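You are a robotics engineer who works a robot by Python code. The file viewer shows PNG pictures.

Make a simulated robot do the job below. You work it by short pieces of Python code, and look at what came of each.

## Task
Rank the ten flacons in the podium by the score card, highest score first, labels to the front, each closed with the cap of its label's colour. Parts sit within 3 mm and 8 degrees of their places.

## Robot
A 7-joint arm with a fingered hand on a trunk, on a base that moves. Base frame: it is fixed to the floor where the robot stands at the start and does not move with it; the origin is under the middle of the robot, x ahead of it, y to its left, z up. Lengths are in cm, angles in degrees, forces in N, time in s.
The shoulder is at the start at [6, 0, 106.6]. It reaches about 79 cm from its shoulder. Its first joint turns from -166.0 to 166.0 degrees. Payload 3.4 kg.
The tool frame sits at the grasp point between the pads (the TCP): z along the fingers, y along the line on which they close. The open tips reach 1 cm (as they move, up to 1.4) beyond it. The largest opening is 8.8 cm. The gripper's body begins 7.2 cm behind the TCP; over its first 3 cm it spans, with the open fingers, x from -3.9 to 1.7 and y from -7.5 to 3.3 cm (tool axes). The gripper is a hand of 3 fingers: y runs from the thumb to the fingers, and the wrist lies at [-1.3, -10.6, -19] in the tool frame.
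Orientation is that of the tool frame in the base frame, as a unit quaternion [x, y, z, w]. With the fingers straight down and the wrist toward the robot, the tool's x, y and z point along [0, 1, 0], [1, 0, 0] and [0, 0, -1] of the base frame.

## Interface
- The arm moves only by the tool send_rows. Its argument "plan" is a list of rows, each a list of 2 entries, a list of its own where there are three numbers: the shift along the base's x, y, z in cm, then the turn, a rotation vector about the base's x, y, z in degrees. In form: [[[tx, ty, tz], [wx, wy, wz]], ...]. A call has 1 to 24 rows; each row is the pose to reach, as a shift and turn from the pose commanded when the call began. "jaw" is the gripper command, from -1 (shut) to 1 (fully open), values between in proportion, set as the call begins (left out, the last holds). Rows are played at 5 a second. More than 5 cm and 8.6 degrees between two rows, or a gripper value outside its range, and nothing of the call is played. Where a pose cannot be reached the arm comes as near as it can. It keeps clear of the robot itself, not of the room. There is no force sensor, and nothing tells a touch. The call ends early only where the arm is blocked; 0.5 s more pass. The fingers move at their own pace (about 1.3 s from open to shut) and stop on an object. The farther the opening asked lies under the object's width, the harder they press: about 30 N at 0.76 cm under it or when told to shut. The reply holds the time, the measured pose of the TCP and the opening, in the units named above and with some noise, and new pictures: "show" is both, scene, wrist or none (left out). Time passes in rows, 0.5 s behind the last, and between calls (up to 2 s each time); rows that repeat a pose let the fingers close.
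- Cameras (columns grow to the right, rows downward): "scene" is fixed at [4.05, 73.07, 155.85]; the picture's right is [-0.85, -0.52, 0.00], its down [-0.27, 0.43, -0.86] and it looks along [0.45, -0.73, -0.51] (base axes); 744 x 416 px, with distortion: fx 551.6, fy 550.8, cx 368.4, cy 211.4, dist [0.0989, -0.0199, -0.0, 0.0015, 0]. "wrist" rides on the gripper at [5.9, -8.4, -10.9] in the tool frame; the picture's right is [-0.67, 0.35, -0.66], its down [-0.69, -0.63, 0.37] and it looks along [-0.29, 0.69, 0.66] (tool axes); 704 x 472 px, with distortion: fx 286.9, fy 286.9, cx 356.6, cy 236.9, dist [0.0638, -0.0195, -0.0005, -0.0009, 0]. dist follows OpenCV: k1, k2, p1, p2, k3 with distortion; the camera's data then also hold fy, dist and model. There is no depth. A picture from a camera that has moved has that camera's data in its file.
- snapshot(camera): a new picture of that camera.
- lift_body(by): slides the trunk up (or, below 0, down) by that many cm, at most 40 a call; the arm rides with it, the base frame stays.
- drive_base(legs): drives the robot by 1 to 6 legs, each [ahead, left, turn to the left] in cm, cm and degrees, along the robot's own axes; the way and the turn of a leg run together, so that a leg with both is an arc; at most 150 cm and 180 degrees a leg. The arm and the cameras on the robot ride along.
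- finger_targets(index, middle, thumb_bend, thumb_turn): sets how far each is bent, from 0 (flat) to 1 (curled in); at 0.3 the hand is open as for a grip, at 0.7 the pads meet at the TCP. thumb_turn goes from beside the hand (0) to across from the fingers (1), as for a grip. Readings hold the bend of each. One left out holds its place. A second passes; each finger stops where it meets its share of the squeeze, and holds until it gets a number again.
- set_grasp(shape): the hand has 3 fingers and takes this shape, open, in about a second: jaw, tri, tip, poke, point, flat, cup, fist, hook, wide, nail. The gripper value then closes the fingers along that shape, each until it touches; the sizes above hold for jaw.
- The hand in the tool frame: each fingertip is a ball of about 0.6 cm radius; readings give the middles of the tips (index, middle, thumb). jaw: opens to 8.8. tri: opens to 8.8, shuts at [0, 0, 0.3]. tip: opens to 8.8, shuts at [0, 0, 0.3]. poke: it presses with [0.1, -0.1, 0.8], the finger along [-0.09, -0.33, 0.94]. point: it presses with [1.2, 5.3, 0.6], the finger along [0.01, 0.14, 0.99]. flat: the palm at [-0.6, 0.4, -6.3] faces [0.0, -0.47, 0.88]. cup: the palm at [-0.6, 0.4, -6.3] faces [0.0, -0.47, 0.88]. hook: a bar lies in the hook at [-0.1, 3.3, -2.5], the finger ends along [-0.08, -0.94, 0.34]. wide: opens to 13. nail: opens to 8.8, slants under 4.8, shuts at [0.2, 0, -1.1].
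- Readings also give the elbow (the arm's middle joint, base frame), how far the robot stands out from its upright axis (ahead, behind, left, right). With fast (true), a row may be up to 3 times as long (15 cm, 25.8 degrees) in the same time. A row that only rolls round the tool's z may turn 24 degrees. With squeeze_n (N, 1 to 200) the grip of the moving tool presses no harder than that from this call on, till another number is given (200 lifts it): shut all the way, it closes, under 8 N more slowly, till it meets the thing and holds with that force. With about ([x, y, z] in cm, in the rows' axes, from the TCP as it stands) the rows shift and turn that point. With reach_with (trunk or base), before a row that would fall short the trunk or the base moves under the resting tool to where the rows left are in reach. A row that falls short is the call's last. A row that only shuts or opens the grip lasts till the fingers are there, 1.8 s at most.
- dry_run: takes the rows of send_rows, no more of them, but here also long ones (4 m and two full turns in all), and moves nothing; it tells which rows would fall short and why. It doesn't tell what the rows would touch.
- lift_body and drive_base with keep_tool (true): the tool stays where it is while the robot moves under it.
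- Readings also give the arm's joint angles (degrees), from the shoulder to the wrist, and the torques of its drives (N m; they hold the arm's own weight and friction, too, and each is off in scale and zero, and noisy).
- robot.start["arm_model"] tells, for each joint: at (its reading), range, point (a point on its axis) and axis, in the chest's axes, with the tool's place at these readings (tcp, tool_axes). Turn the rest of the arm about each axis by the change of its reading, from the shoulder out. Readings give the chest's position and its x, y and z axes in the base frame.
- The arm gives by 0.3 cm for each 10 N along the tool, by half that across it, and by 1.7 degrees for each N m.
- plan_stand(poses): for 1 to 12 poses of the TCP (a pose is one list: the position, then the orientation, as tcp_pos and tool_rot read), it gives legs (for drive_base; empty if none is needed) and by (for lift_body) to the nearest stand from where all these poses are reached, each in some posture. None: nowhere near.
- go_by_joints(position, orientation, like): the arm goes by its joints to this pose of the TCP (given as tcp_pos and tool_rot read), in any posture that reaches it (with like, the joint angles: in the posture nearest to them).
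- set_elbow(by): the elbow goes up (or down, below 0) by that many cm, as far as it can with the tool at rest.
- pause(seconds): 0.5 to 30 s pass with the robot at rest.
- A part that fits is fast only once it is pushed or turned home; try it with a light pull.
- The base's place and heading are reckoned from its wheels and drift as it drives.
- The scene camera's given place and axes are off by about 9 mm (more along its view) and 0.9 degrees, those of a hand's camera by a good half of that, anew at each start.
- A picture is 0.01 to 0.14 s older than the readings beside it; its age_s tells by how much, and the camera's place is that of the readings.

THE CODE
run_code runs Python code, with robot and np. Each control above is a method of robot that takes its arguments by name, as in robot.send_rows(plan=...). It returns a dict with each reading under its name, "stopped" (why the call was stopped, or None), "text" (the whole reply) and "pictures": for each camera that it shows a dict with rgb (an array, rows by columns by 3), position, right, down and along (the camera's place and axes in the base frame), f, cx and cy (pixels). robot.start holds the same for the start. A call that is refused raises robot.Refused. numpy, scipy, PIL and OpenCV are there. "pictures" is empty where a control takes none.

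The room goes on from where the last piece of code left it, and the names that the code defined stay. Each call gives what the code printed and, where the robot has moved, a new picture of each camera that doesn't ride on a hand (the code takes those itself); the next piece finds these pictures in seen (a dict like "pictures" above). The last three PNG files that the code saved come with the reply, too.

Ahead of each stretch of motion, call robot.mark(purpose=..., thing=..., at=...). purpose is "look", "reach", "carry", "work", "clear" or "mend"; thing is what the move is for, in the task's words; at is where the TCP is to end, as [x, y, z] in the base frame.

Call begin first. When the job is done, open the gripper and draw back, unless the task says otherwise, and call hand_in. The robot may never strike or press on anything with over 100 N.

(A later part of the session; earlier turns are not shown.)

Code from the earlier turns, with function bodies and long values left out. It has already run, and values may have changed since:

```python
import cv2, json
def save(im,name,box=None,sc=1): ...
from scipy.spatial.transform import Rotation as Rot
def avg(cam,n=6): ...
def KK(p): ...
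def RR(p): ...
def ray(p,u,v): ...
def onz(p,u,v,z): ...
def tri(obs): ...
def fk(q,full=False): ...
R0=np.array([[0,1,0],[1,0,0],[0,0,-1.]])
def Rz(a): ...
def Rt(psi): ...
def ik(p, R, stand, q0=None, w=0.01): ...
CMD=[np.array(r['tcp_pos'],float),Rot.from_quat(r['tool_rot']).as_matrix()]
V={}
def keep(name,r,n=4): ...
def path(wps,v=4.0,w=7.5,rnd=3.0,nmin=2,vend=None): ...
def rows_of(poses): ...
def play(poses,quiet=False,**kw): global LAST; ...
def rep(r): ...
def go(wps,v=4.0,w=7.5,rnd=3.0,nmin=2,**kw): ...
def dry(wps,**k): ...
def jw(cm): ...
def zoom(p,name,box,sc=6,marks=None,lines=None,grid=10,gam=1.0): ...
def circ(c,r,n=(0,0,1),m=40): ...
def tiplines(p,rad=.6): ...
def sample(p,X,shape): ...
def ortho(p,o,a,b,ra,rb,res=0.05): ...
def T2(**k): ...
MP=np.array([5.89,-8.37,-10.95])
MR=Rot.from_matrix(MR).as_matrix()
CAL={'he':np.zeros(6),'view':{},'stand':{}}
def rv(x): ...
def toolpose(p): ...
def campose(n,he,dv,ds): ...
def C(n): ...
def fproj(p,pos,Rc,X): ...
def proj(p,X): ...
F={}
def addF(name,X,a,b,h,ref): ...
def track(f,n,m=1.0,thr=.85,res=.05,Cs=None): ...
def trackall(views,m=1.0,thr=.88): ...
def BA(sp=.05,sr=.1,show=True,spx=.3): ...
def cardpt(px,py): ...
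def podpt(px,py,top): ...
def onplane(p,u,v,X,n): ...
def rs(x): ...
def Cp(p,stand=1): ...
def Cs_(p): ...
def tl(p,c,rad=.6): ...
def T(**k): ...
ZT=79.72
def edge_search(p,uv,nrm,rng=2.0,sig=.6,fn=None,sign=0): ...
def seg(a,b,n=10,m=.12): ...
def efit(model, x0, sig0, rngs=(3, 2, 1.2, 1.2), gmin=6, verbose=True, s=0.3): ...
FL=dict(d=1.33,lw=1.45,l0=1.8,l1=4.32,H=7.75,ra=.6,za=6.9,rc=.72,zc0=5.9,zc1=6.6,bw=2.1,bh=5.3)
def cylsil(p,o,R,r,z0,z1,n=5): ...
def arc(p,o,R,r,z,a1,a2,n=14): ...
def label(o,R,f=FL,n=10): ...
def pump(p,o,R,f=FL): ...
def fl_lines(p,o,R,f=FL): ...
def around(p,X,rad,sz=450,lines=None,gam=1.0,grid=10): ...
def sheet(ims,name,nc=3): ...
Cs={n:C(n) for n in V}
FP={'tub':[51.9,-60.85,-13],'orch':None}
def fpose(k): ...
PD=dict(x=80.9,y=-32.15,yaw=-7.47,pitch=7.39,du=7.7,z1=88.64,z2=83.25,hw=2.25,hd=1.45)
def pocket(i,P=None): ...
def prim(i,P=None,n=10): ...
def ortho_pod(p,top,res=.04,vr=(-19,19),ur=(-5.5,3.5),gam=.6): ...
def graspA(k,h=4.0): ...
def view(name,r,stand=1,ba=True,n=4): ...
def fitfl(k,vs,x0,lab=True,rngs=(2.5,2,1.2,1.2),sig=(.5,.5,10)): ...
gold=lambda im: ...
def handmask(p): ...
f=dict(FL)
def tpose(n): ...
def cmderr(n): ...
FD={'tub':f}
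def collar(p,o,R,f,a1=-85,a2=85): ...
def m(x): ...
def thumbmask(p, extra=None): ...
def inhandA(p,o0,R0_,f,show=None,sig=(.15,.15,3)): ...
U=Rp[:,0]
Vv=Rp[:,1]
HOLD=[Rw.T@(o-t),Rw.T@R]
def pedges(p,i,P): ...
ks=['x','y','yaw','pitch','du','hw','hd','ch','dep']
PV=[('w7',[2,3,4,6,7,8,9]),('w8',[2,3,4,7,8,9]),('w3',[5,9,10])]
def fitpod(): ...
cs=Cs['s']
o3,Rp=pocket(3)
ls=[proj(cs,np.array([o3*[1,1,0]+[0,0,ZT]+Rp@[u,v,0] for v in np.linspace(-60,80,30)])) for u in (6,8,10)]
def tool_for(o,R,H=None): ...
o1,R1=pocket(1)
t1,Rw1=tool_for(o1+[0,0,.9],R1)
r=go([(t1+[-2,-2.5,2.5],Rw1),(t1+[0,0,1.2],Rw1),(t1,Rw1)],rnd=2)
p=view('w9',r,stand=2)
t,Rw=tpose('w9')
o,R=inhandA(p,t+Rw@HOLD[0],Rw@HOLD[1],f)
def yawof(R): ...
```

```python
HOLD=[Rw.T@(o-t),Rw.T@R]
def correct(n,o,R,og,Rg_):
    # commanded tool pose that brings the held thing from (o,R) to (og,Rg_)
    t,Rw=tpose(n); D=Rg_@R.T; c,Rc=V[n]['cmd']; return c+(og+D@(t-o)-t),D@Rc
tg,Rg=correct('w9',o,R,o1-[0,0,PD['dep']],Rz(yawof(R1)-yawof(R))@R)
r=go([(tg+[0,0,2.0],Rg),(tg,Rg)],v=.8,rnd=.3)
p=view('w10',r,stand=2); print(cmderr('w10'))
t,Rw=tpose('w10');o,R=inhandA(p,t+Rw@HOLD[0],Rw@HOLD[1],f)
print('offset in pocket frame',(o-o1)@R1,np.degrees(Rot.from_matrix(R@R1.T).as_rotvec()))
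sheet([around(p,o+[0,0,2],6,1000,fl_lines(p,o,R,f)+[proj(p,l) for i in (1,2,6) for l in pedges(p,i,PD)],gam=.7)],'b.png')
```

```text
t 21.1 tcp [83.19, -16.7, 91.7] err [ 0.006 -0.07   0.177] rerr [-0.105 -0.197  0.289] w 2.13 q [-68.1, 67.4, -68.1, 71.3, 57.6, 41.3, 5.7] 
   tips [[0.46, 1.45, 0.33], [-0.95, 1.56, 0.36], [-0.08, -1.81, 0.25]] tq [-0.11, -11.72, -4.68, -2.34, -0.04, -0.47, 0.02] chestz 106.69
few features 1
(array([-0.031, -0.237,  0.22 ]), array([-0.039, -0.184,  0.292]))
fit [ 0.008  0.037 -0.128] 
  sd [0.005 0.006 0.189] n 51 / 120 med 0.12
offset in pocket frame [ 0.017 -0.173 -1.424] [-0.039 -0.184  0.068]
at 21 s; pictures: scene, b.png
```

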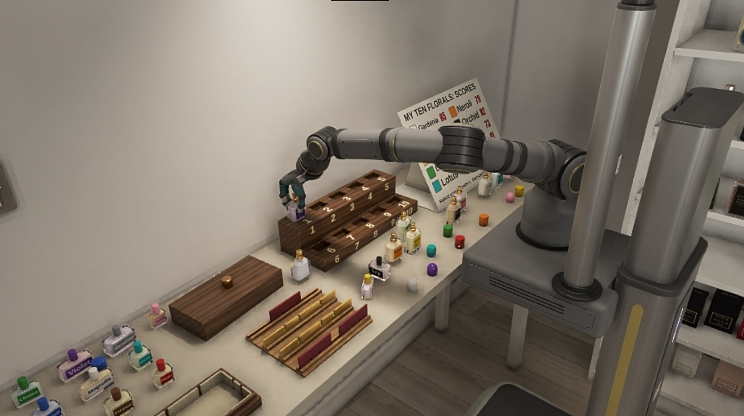

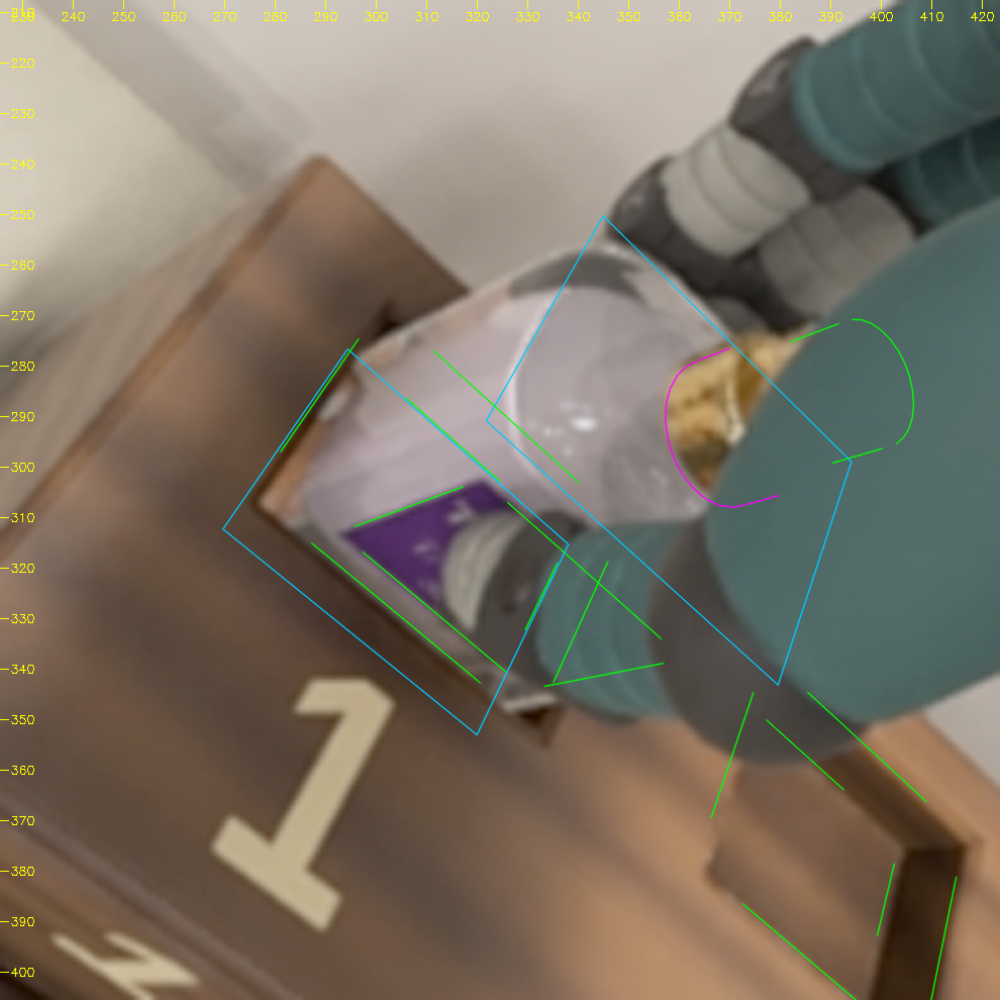

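```python
for k,n in (('t1','w9'),('t2','w9')):
    f_=F[k]; f_['obs']={n:proj(Cs[n],f_['X'])[0]}; f_['ref']=n; f_['h']=1.4
trackall(list(V),.6); BA(show=False); Cs.update({k:C(k) for k in V}); print({k:list(F[k]['obs']) for k in ('t1','t2')})
ZT=ZT+.05
for k in ('jas','lily','ner'):
    FP[k]=fitfl(k,['w7','w2','s'] if k!='ner' else ['w7','s'],FP[k])
g,Rg=graspA('jas'); g=g+Rg[:,0]*.35
wps=[(CMD[0]+[0,0,6.3],None),(g+[6,4,12],Rg),(g+[0,0,8.5],Rg),(g+[0,0,5.2],Rg)]
dry(wps); dry([(g,Rg)])
```

```text
he [ 0.206 -0.214 -0.842  0.373 -0.24   0.413] +- [0.093 0.125 0.155 0.081 0.087 0.09 ] stand {0: array([-0.051, -0.132,  0.173]), 2: array([-0.158, -0.104,  0.06 ])} cost 25.147378059642442
tips [[2.6, -0.6], [-0.7, -1.4], [-1.2, 0.1], [1.0, -0.7], [0.5, 1.1], [3.5, -0.1]]
{'t1': ['w9', 's', 'w10'], 't2': ['w9', 's', 'w7', 'w8', 'w10']}
fit [ 57.73  -30.831  -2.733] 
  sd [0.007 0.011 0.382] n 117 / 192 med 0.38
fit [ 62.35  -34.432   5.018] 
  sd [0.008 0.007 0.305] n 136 / 192 med 0.28
fit [ 59.481 -24.355  -8.044] 
  sd [0.007 0.008 0.258] n 93 / 128 med 0.27
would fall short: row 10, 11, 12 (row 10: joint 4 at its end (1 is at the shoulder); short by 0.5 cm and 0.0 degrees; the last pose is in reach with the trunk moved by -10.0 cm; with reach_with the robot looks for a place from which the rows are in reach)
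fingertips at the last pose, as now bent (base frame): [[59.3, -30.0, 89.1], [59.3, -31.5, 89.1], [55.9, -30.3, 89.2]]
would fall short: row 8, 9 (row 8: joint 4 at its end (1 is at the shoulder); short by 0.6 cm and 0.0 degrees; the last pose is in reach with the trunk moved by -15.0 cm; with reach_with the robot looks for a place from which the rows are in reach)
fingertips at the last pose, as now bent (base frame): [[59.3, -30.0, 83.9], [59.3, -31.5, 83.9], [55.9, -30.3, 84.0]]
at 21 s; pictures: scene
```

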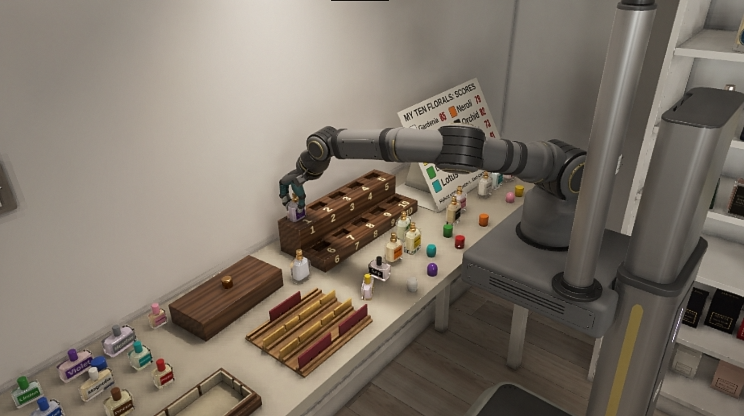

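```python
def fitfl(k,vs,x0=None,rngs=(3,2,1.2,1.2),show=None,mask=True,lab=True,zt=None,sig=(.5,.5,8)):
    x0=FP[k] if x0 is None else x0; f0=FD.get(k,FL); zt=ZT if zt is None else zt
    ps=[]
    for p in vs:
        p=dict(Cs[p]) if isinstance(p,str) else dict(p)
        if mask and 'tips' in p and p['rgb'].shape[1]==704: p['mask']=fullmask(p)
        ps.append(p)
    def mk(x):
        f=dict(f0);f.update(l0=x[3],l1=x[4],lw=x[5],d=x[6],H=x[7]);return np.array([x[0],x[1],zt]),Rz(x[2]),f
    def m(x):
        o,R,f=mk(x);out=[]
        for p in ps:
            c=R.T@(p['position']-o)
            if lab and -c[0]/np.linalg.norm(c)>.22: out+=[(p,l) for l in label(o,R,f)]
            out+=[(p,l,dict(fn=gold)) for l in pump(p,o,R,f)+collar(p,o,R,f)[:1]]
        return out
    x=efit(m,np.r_[x0,[f0[a] for a in('l0','l1','lw','d','H')]],list(sig)+[.15,.1,.05,.02,.02],rngs=rngs)
    o,R,f=mk(x);FP[k]=x[:3];FD[k]=f
    ims=[around(p,o+[0,0,4],5,480,fl_lines(p,o,R,f)) for p in ps]
    if show: sheet(ims,show)
    return ims
def fullmask(p):
    M=thumbmask(p).astype(np.uint8); u=fproj(p,MP+CAL['he'][:3],MR@rv(CAL['he'][3:]).T,p['tips'][:2])
    for a in u: cv2.circle(M,(int(a[0]),int(a[1])),12,1,-1)
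    cv2.fillPoly(M,[np.array([u[0]+[-6,-12],[380,205],[435,184],[500,200],[704,225],[704,300],[450,260],u[1]+[10,8]],np.int32)],1)
    return M>0
FL.update(l0=1.7,l1=4.42,d=1.38,lw=1.48,H=7.83)
ims=fitfl('jas',['w7','w2','s'])+fitfl('lily',['w7','w2','w8'])+fitfl('ner',['w7','w0','s'])
sheet(ims,'a.png')
def Rx_(a): return Rot.from_euler('x',a,degrees=True).as_matrix()
def Ry_(a): return Rot.from_euler('y',a,degrees=True).as_matrix()
g,Rg=graspA('jas'); g=g+Rg[:,0]*.35
Rg=Rg@Ry_(-12)@Rx_(2); print(Rg@[-1.3,-10.6,-19])
wps=[(CMD[0]+[0,0,6.3],None),(g+[6,4,12],Rg),(g+[0,0,8.5],Rg),(g+[0,0,5.2],Rg)]
dry(wps); dry([(g,Rg)])
```

```text
fit [ 57.617 -30.723  -2.262   1.589   4.761   1.62    1.377   7.814] 
  sd [0.007 0.006 0.26  0.028 0.021 0.007 0.01  0.012] n 199 / 234 med 0.22
fit [ 62.314 -34.428   5.281   1.171   4.668   1.468   1.302   7.83 ] 
  sd [0.004 0.004 0.266 0.027 0.02  0.007 0.01  0.012] n 178 / 194 med 0.21
fit [ 59.293 -24.117 -10.376   1.659   4.653   1.473   1.365   7.828] 
  sd [0.007 0.005 0.275 0.022 0.025 0.008 0.008 0.013] n 212 / 234 med 0.19
[-9.814  3.143 19.206]
every row is in reach
fingertips at the last pose, as now bent (base frame): [[59.1, -29.9, 88.9], [59.2, -31.4, 89.2], [55.8, -30.2, 89.2]]
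every row is in reach
fingertips at the last pose, as now bent (base frame): [[59.1, -29.9, 83.7], [59.2, -31.4, 84.0], [55.8, -30.2, 84.0]]
at 21 s; pictures: scene, a.png
```

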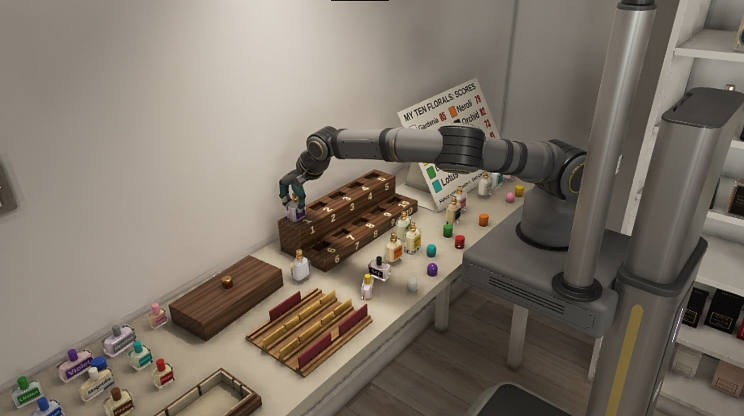

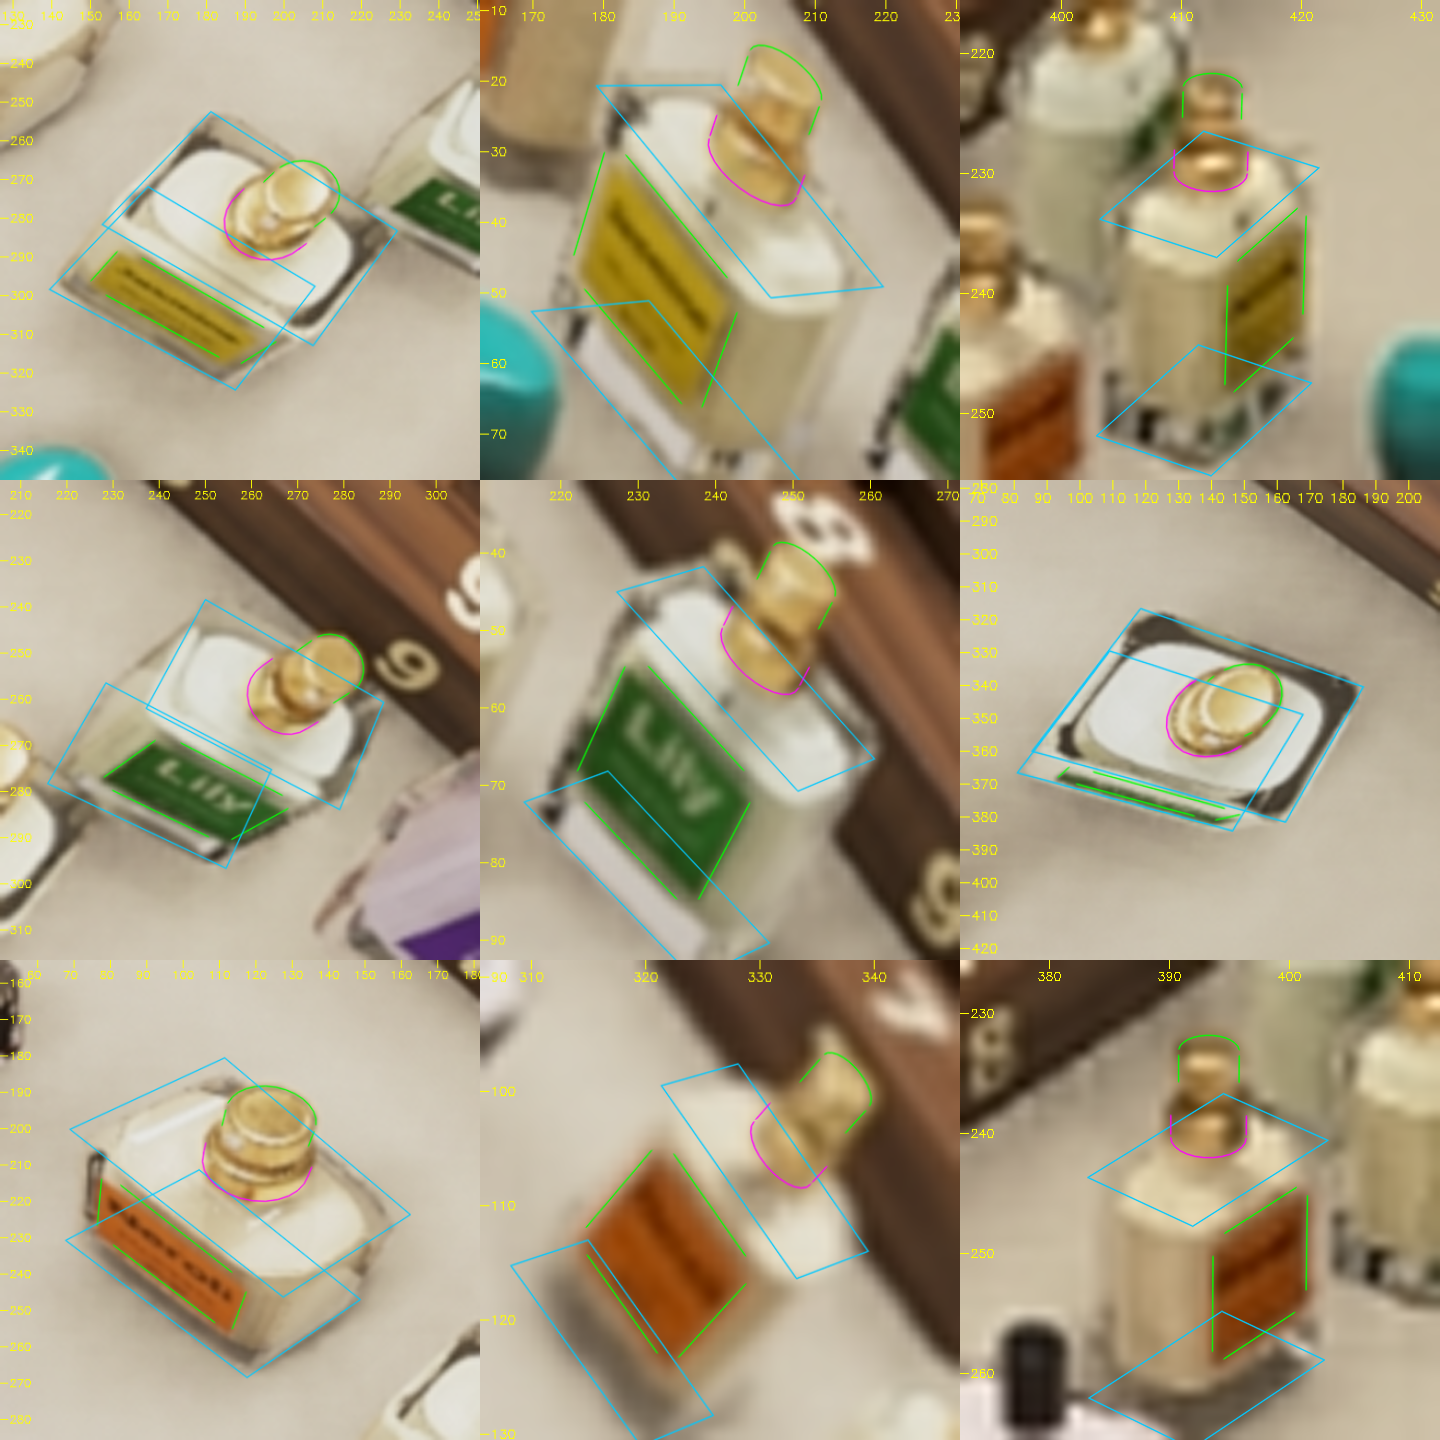

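```python
COL={'tub':(90,30,130),'jas':(220,190,20),'rose':(170,20,25),'iris':(35,75,180),'ner':(230,105,15),'lotus':(20,150,150),'peony':(230,120,160),'lily':(45,130,45)}
def labfn(k):
    if k not in COL: return {}
    c=np.array(COL[k],float);c-=c.mean();c/=np.linalg.norm(c)
    return dict(fn=lambda im:(im@c)/(im.mean(2)+25)*120,gmin=3)
def hold(): return [(CMD[0].copy(),CMD[1].copy())]
robot.mark(purpose='clear',thing='Tuberose flacon',at=(CMD[0]+[0,0,6]).round(1).tolist())
r=play(hold(),jaw=jw(4.2),quiet=True)
robot.mark(purpose='reach',thing='Jasmine flacon',at=g.round(1).tolist())
r=go([(CMD[0]+[0,0,7],None),(g+[6,4,12],Rg),(g+[0,0,8.5],Rg),(g+[0,0,5.2],Rg)],rnd=2)
p=view('w11',r,stand=2); print(cmderr('w11'))
save(p['rgb'],'a.png',None,2)
sheet([around(p,fpose('jas')[0]+[0,0,4],6,900,fl_lines(p,*fpose('jas'),FD['jas'])+fl_lines(p,*fpose('lily'),FD['lily'])+tl(V['w11'],p))],'b.png')
```

```text
t 26.6 tcp [57.74, -30.39, 89.42] err [ 0.105 -0.116  0.15 ] rerr [ 0.024  0.109 -0.148] w 3.98 q [-122.3, 27.2, -90.8, 145.9, 2.3, 8.6, 26.6] 
   tips [[0.46, 2.79, 0.26], [-0.97, 2.68, 0.26], [-0.01, -2.73, 0.34]] tq [0.3, -1.9, -1.86, -3.63, 0.02, -0.31, 0.06] chestz 106.66
he [ 0.217 -0.257 -0.907  0.369 -0.212  0.373] +- [0.089 0.118 0.143 0.079 0.076 0.081] stand {0: array([-0.095, -0.179,  0.199]), 2: array([-0.101, -0.016,  0.017])} cost 28.4584405663456
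tips [[2.4, -0.4], [-1.0, -1.2], [-1.4, 0.3], [0.7, -0.5], [0.5, 0.7], [3.5, -0.7]]
w11 9 [ 0.045  0.02  -0.02   0.029  0.029  0.027]
(array([-0.05 , -0.131,  0.338]), array([-0.064,  0.181, -0.087]))
at 27 s; pictures: scene, a.png, b.png
```

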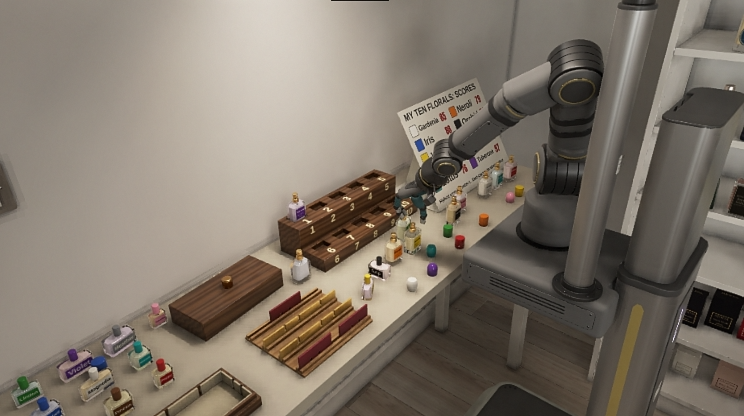

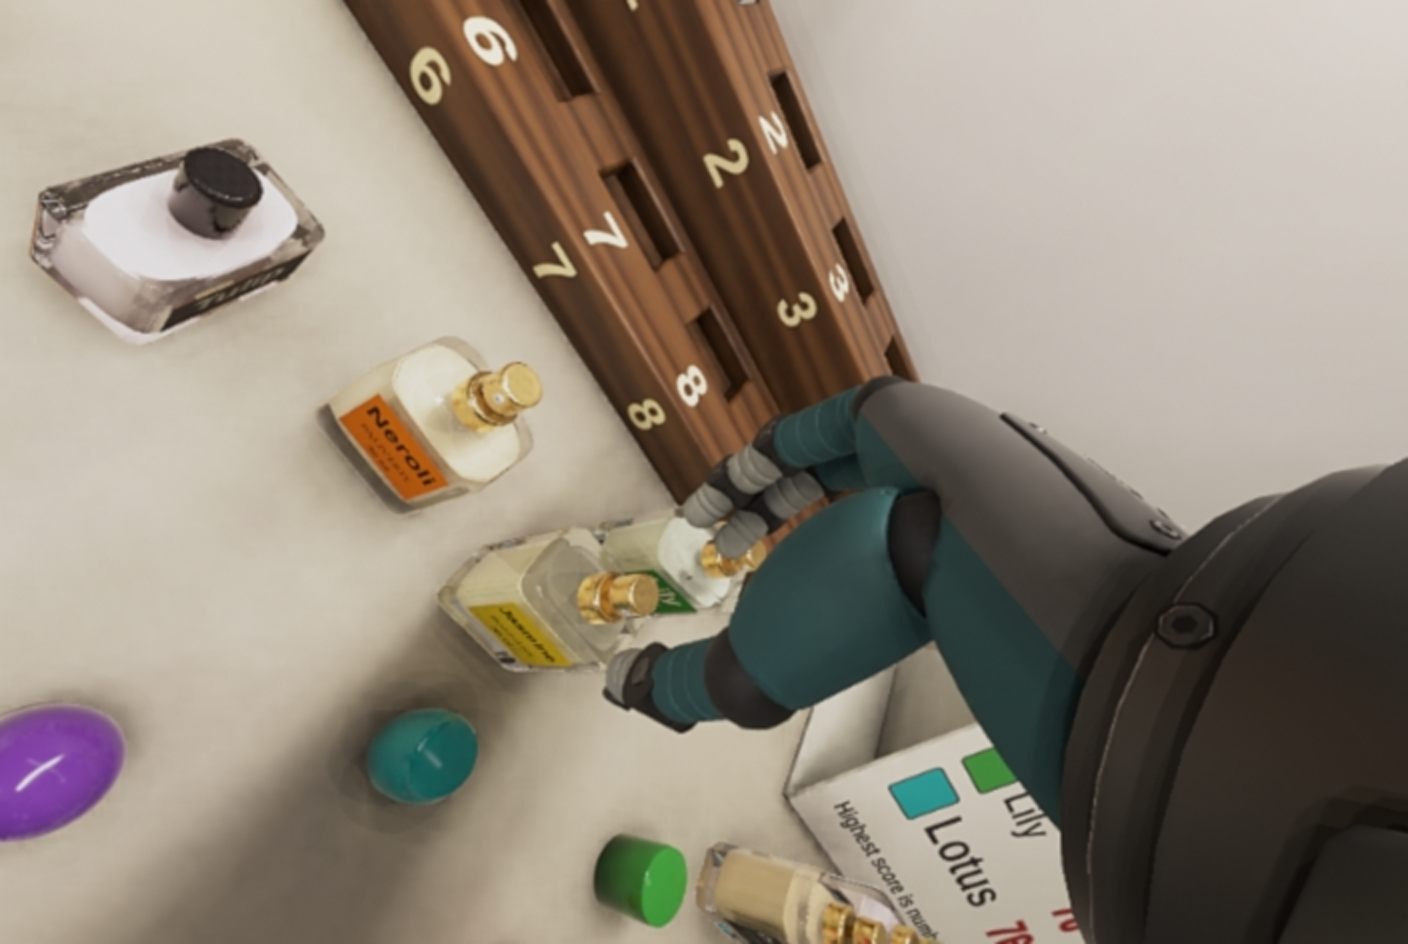

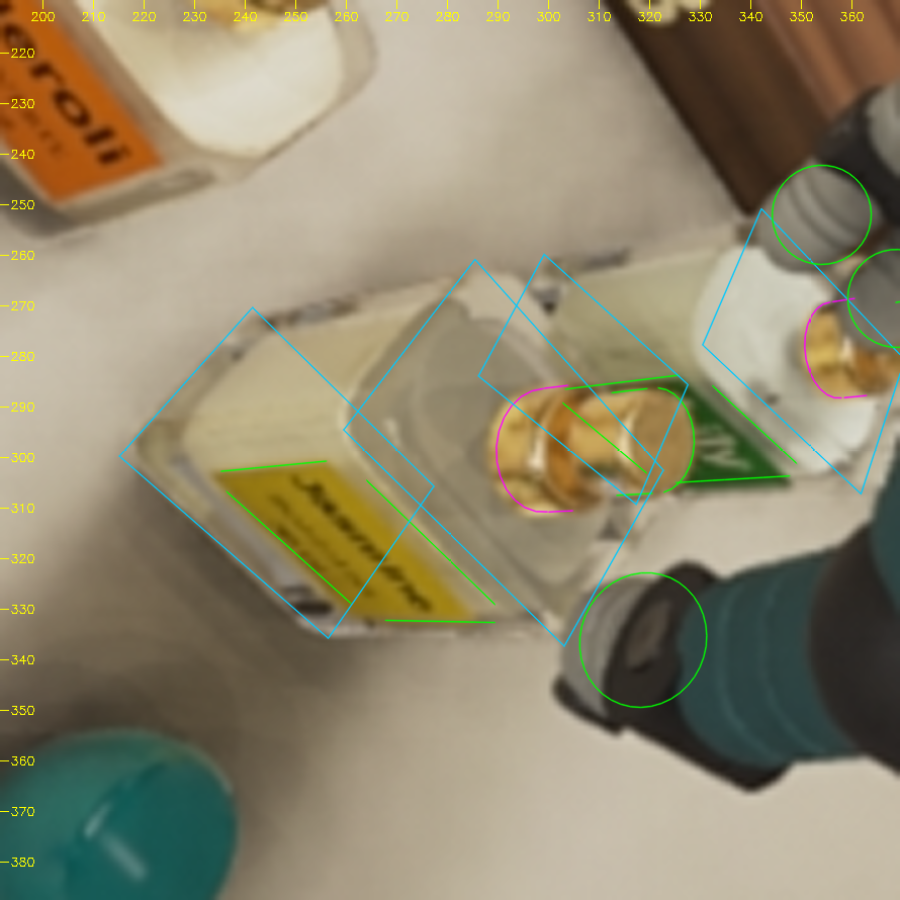

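```python
def fitfl(k,vs,x0=None,rngs=(3,2,1.2,1.2),show=None,mask=True,lab=True,zt=None,sig=(.5,.5,8),pump_=True):
    x0=FP[k] if x0 is None else x0; f0=FL; zt=ZT if zt is None else zt
    ps=[]
    for p in vs:
        p=dict(Cs[p]) if isinstance(p,str) else dict(p)
        if mask and 'tips' in p and p['rgb'].shape[1]==704: p['mask']=fullmask(p)
        ps.append(p)
    def mk(x):
        f=dict(f0);f.update(l0=x[3],l1=x[4],lw=x[5],d=x[6],H=x[7]);return np.array([x[0],x[1],zt]),Rz(x[2]),f
    lf=labfn(k)
    def m(x):
        o,R,f=mk(x);out=[]
        for p in ps:
            c=R.T@(p['position']-o-[0,0,3])
            if lab and -c[0]/np.linalg.norm(c)>.25: out+=[(p,l,lf) for l in label(o,R,f)]
            out+=[(p,l,dict(fn=gold)) for l in pump(p,o,R,f)+collar(p,o,R,f)[:1]]
        return out
    x=efit(m,np.r_[x0,[f0[a] for a in('l0','l1','lw','d','H')]],list(sig)+[.1,.1,.05,.03,.02],rngs=rngs)
    o,R,f=mk(x);FP[k]=x[:3];FD[k]=f
    ims=[around(p,o+[0,0,4],5,480,fl_lines(p,o,R,f)) for p in ps]
    if show: sheet(ims,show)
    return ims
def refresh():
    global ZT
    Cs.update({k:C(k) for k in V})
    PD['z1']=np.mean([F['t%d'%i]['X'][2] for i in range(1,6)]);PD['z2']=np.mean([F['t%d'%i]['X'][2] for i in range(6,11)]); ZT=PD['z2']-3.53
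    fitpod(); print('ZT',ZT,PD['z1'],PD['z2'])
refresh()
ims=fitfl('jas',['w11','w7','w2'])+fitfl('lily',['w7','w2','w8'])+fitfl('ner',['w11','w7','s'])
sheet(ims,'a.png')
```

```text
fit [ 81.043 -31.925  -7.386   7.383   7.797   2.23    1.464   0.188   1.42 ] 
  sd [0.01  0.003 0.016 0.002 0.006 0.003 0.003 0.007 0.008] n 686 / 748 med 0.15
ZT 79.914649980541 88.85772250252225 83.444649980541
fit [ 57.54  -30.652  -5.044   1.69    4.423   1.473   1.399   7.796] 
  sd [0.005 0.004 0.19  0.019 0.019 0.005 0.007 0.009] n 203 / 234 med 0.27
fit [ 62.263 -34.377   4.943   1.664   4.301   1.414   1.382   7.805] 
  sd [0.004 0.004 0.246 0.021 0.021 0.007 0.01  0.012] n 180 / 194 med 0.21
fit [ 59.218 -24.087 -10.195   1.618   4.304   1.465   1.359   7.795] 
  sd [0.005 0.003 0.149 0.019 0.017 0.003 0.008 0.009] n 224 / 234 med 0.24
at 27 s; pictures: a.png
```

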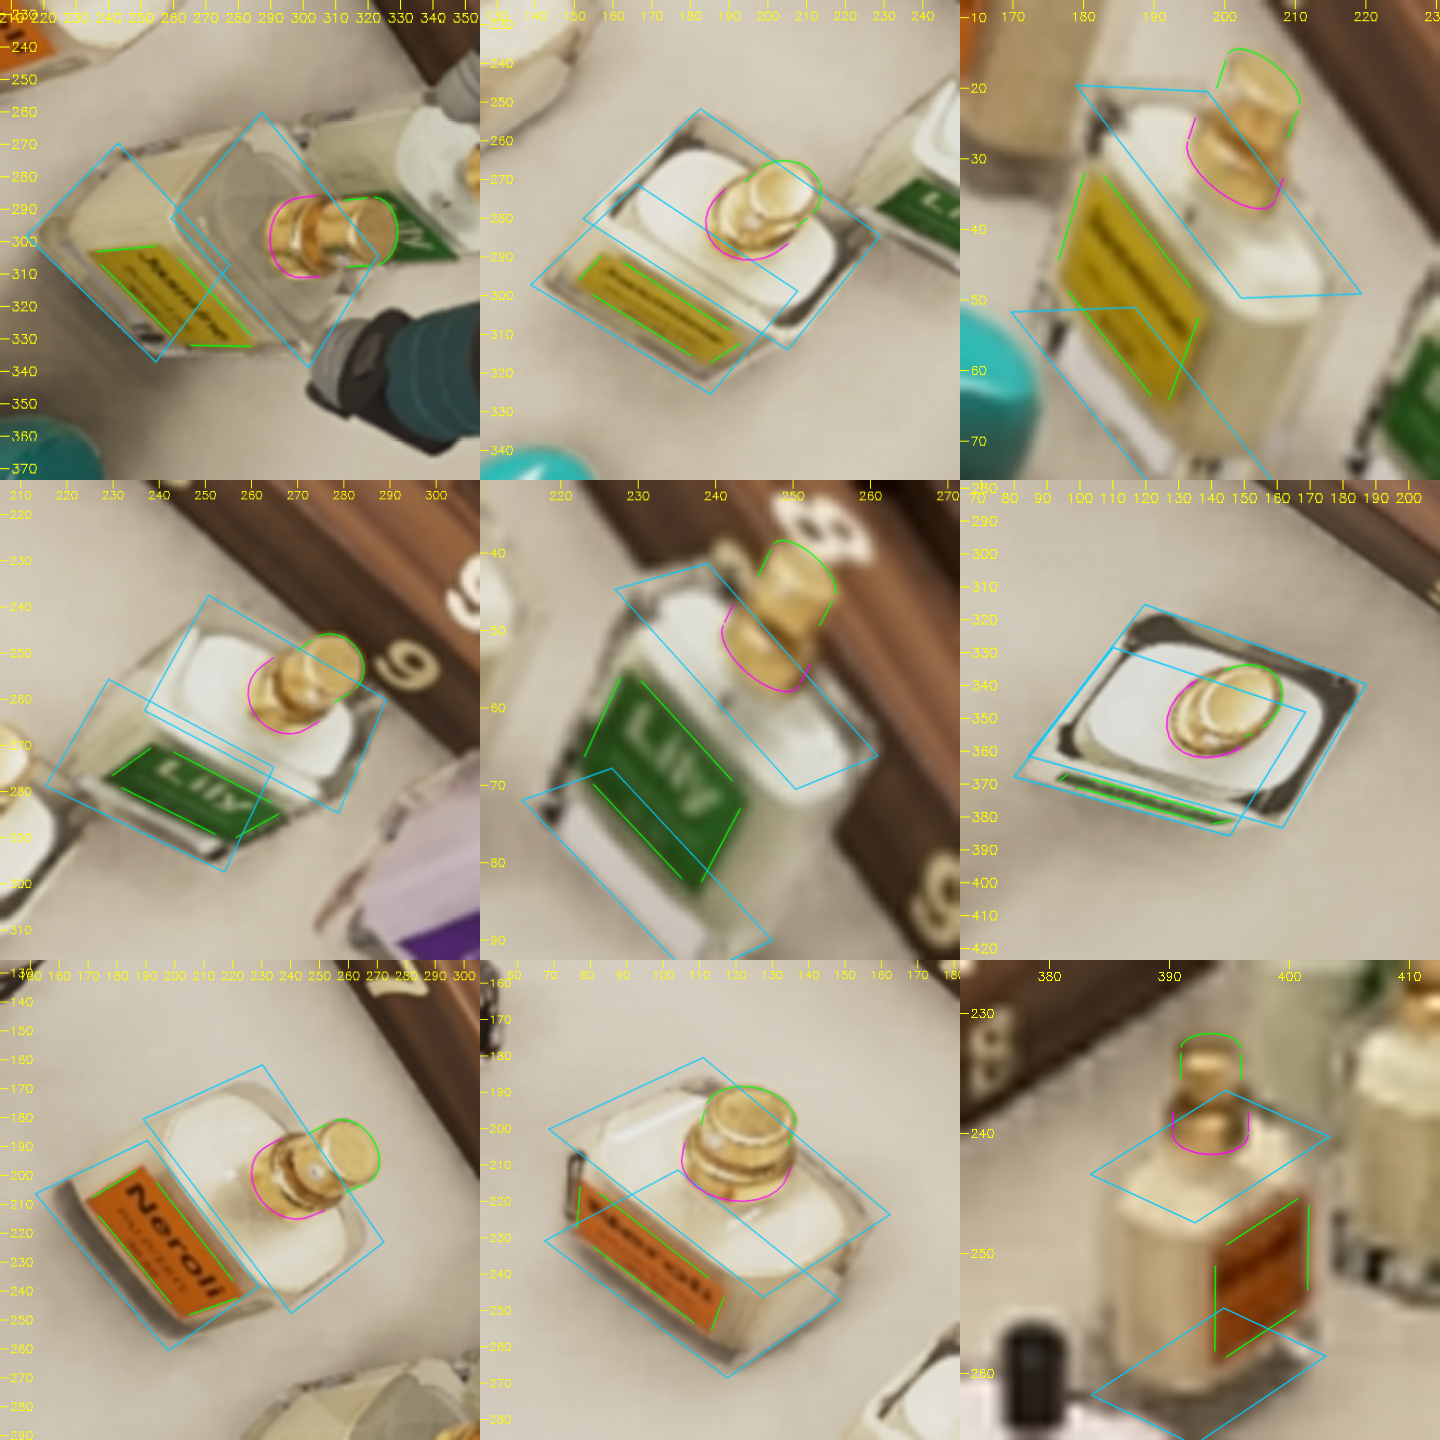

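```python
FL.update(l0=1.66,l1=4.35,d=1.38,lw=1.46,H=7.8)
def to_cmd(n,t,R):
    # command that brings the tool to (t,R) in the map, from the error seen in view n
    ta,Ra=tpose(n);c,Rc=V[n]['cmd']; return c+(t-ta),R@Ra.T@Rc
def inhand(p,o0,R0_,k,show=None,sig=(.15,.15,.02,.3,.3,3),extra=None,verbose=True,rngs=(3,2,1.2)):
    p=dict(p);p['mask']=fullmask(p);f=FD.get(k,FL);lf=labfn(k)
    def mk(x):
        D=rv(x[3:]);c=o0+R0_@[0,0,4]; return c+x[:3]+D@(o0-c),D@R0_
    def m(x):
        o,R=mk(x);out=[]
        for q in [p]+(extra or []):
            c=R.T@(q['position']-o-R@[0,0,3])
            if -c[0]/np.linalg.norm(c)>.2: out+=[(q,l,lf) for l in label(o,R,f,n=24 if q is p else 8)]
            out+=[(q,l,dict(fn=gold)) for l in collar(q,o,R,f)+pump(q,o,R,f)]
        return out
    x=efit(m,np.zeros(6),sig,rngs=rngs,verbose=verbose); o,R=mk(x)
    if show:
        cs=[c[:,0].astype(float) for c in cv2.findContours(p['mask'].astype(np.uint8),0,1)[0]]
        sheet([around(p,o+[0,0,3.5],5,800,fl_lines(p,o,R,f)+[(c,(255,0,0)) for c in cs])],show)
    return o,R
def sethold(n,o,R):
    global HOLD
    t,Rw=tpose(n);HOLD=[Rw.T@(o-t),Rw.T@R]; print('HOLD',HOLD[0],np.degrees(Rot.from_matrix(HOLD[1]@R0).as_rotvec()))
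def held(n):
    t,Rw=tpose(n);return t+Rw@HOLD[0],Rw@HOLD[1]
g,Rg=graspA('jas'); g=g+Rg[:,0]*.2+Rg[:,1]*.08; Rg=Rg@Ry_(-12)@Rx_(2)
g,Rg=to_cmd('w11',g,Rg)
r=go([(g+[0,0,3],Rg),(g,Rg)],v=1.5,rnd=1)
r=play(hold(),jaw=-1,squeeze_n=12)
p=view('w12',r,stand=2); print(cmderr('w12'))
o,R=inhand(p,*fpose('jas'),'jas','a.png'); sethold('w12',o,R)
```

```text
t 28.2 tcp [57.77, -30.32, 84.18] err [ 0.075 -0.09   0.304] rerr [-0.177 -0.043  0.059] w 3.98 q [-101.9, 34.3, -66.3, 145.1, 7.7, -1.3, 31.6] 
   tips [[0.46, 2.79, 0.26], [-0.97, 2.68, 0.26], [-0.01, -2.73, 0.34]] tq [0.37, -4.49, -2.24, -2.39, 0.05, -0.38, 0.06] chestz 106.66
t 29.6 tcp [57.65, -30.28, 84.09] err [-0.045 -0.05   0.214] rerr [-0.183 -0.033  0.136] w 2.26 q [-101.8, 34.4, -66.0, 145.0, 7.8, -1.4, 31.7] 
   tips [[0.49, 1.8, 0.32], [-0.95, 1.82, 0.35], [-0.02, -1.61, 0.27]] tq [-0.13, -4.76, -2.53, -2.49, 0.01, -0.31, 0.05] chestz 106.66
he [ 0.229 -0.27  -0.924  0.378 -0.166  0.37 ] +- [0.087 0.114 0.137 0.079 0.073 0.078] stand {0: array([-0.045, -0.188,  0.18 ]), 2: array([-0.134, -0.068,  0.027])} cost 31.317521769794446
tips [[2.6, -0.2], [-0.8, -1.1], [-1.2, 0.5], [0.9, -0.4], [0.8, 0.7], [3.9, -0.8]]
w12 4 [-0.036 -0.033 -0.069 -0.011  0.073 -0.033]
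(array([-0.05 , -0.085,  0.25 ]), array([-0.071,  0.02 ,  0.048]))
fit [ 0.161 -0.01   0.006 -0.312  0.568 -1.826] 
  sd [0.013 0.024 0.019 0.254 0.224 0.462] n 45 / 144 med 0.15
HOLD [0.516 0.181 4.186] [-1.087 11.669  1.676]
at 30 s; pictures: scene, a.png
```

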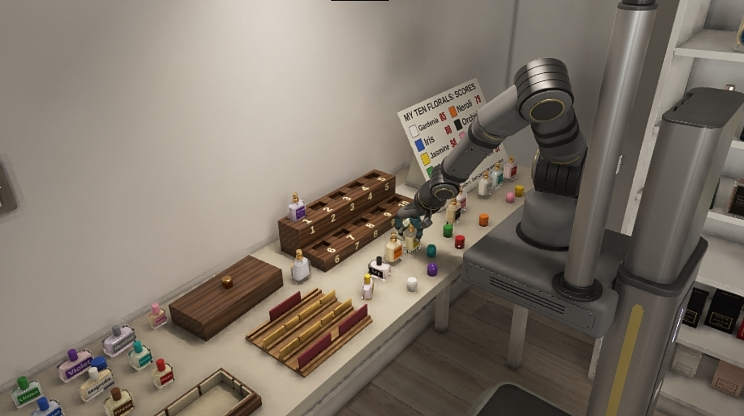

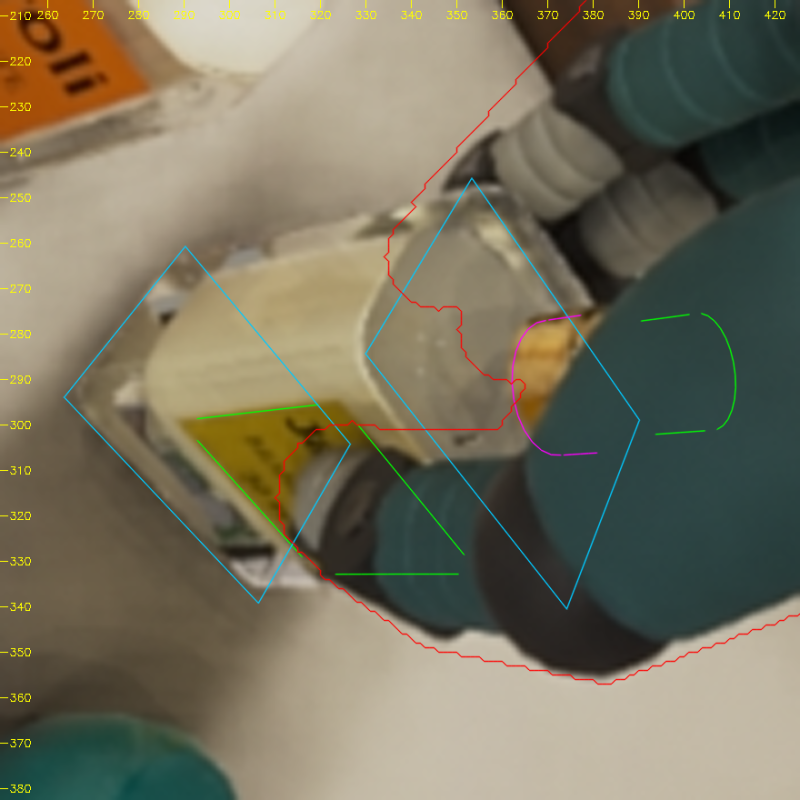

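```python
def inhand(p,o0,R0_,k,show=None,sig=(.15,.15,.02,.3,.3,3),extra=None,verbose=True,rngs=(3,2,1.2),pk=None):
    p=dict(p);p['mask']=thumbmask(p);f=FD.get(k,FL);lf=labfn(k)
    def mk(x):
        D=rv(x[3:]);c=o0+R0_@[0,0,4]; return c+x[:3]+D@(o0-c),D@R0_
    def m(x):
        o,R=mk(x);out=[]
        for q in [p]+(extra or []):
            c=R.T@(q['position']-o-R@[0,0,3])
            if -c[0]/np.linalg.norm(c)>.2: out+=[(q,l,lf) for l in label(o,R,f,n=24 if q is p else 8)]
            if q is p: out+=[(q,l,dict(fn=gold)) for l in collar(q,o,R,f)+pump(q,o,R,f)]
        return out
    x=efit(m,np.zeros(6),sig,rngs=rngs,verbose=verbose); o,R=mk(x)
    if show:
        ex=[(proj(p,l),(255,255,0)) for l in pedges(p,pk,PD)] if pk else []
        sheet([around(q,o+[0,0,3],5,700,fl_lines(q,o,R,f)+(ex if q is p else []),gam=.8) for q in [p]+(extra or [])],show,2)
    return o,R
o,R=inhand(p,*fpose('jas'),'jas'); sethold('w12',o,R)
def carry(i,vias,name,clear=.9):
    oi,Ri=pocket(i); t1,Rw1=tool_for(oi+[0,0,clear],Ri)
    robot.mark(purpose='carry',thing='%s flacon to pocket %d'%(name,i),at=(t1-[0,0,clear+PD['dep']]).round(1).tolist())
    t1=t1-[-.05,-.1,.2]
    return [(a,Rw1 if isinstance(b,str) else b) for a,b in vias]+[(t1+[0,0,2.4]-Ri[:,0]*2,Rw1),(t1+[0,0,1.2],Rw1),(t1,Rw1)]
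wps=carry(2,[(CMD[0]+[0,0,7],None),(CMD[0]+[5,2,12],'f')],'Jasmine')
r=go(wps,v=3.5,rnd=2)
def hover(n,r,k,i,stand=2):
    p=view(n,r,stand=stand); print(cmderr(n)); sc=Cs_(avg('scene',4)); oi,Ri=pocket(i)
    o,R=inhand(p,*held(n),k,'a.png',sig=(.1,.1,.05,1,1,2),extra=[sc],pk=i); sethold(n,o,R)
    print('offset in pocket frame',(o-oi)@Ri,np.degrees(Rot.from_matrix(Ri.T@R).as_rotvec())); return o,R
o,R=hover('w13',r,'jas',2)
save(Cs['w13']['rgb'],'b.png',None,2)
```

```text
fit [ 0.163 -0.004 -0.    -0.428  0.454 -1.677] 
  sd [0.012 0.018 0.019 0.241 0.177 0.303] n 56 / 144 med 0.15
HOLD [0.516 0.19  4.192] [-1.226 11.561  1.542]
t 33.3 tcp [82.07, -24.04, 93.89] err [0.082 0.122 0.118] rerr [ 0.092 -0.019  0.053] w 2.15 q [-56.0, 47.8, -43.2, 77.5, 8.5, 35.2, 20.5] 
   tips [[0.49, 1.8, 0.32], [-0.83, 1.84, 0.29], [0.09, -1.64, 0.31]] tq [-0.1, -12.6, -3.37, -4.48, -0.19, -0.53, -0.01] chestz 106.62
he [ 0.253 -0.292 -0.972  0.379 -0.159  0.4  ] +- [0.084 0.112 0.13  0.075 0.071 0.075] stand {0: array([-0.035, -0.168,  0.185]), 2: array([-0.132, -0.077,  0.039])} cost 32.73893102928727
tips [[2.4, 0.0], [-1.0, -0.9], [-1.3, 0.7], [0.7, -0.3], [0.9, 0.6], [4.0, -1.1]]
w13 5 [-0.016  0.049 -0.023  0.013 -0.001 -0.023]
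(array([-0.025, -0.052,  0.161]), array([ 0.05 ,  0.007, -0.049]))
fit [-0.042  0.086  0.039  0.292 -1.166 -0.782] 
  sd [0.023 0.027 0.035 0.382 0.269 0.388] n 81 / 176 med 0.11
HOLD [0.614 0.218 4.13 ] [-2.269 11.995  2.429]
offset in pocket frame [0.043 0.164 0.901] [ 0.489 -1.106 -0.831]
at 33 s; pictures: scene, a.png, b.png
```

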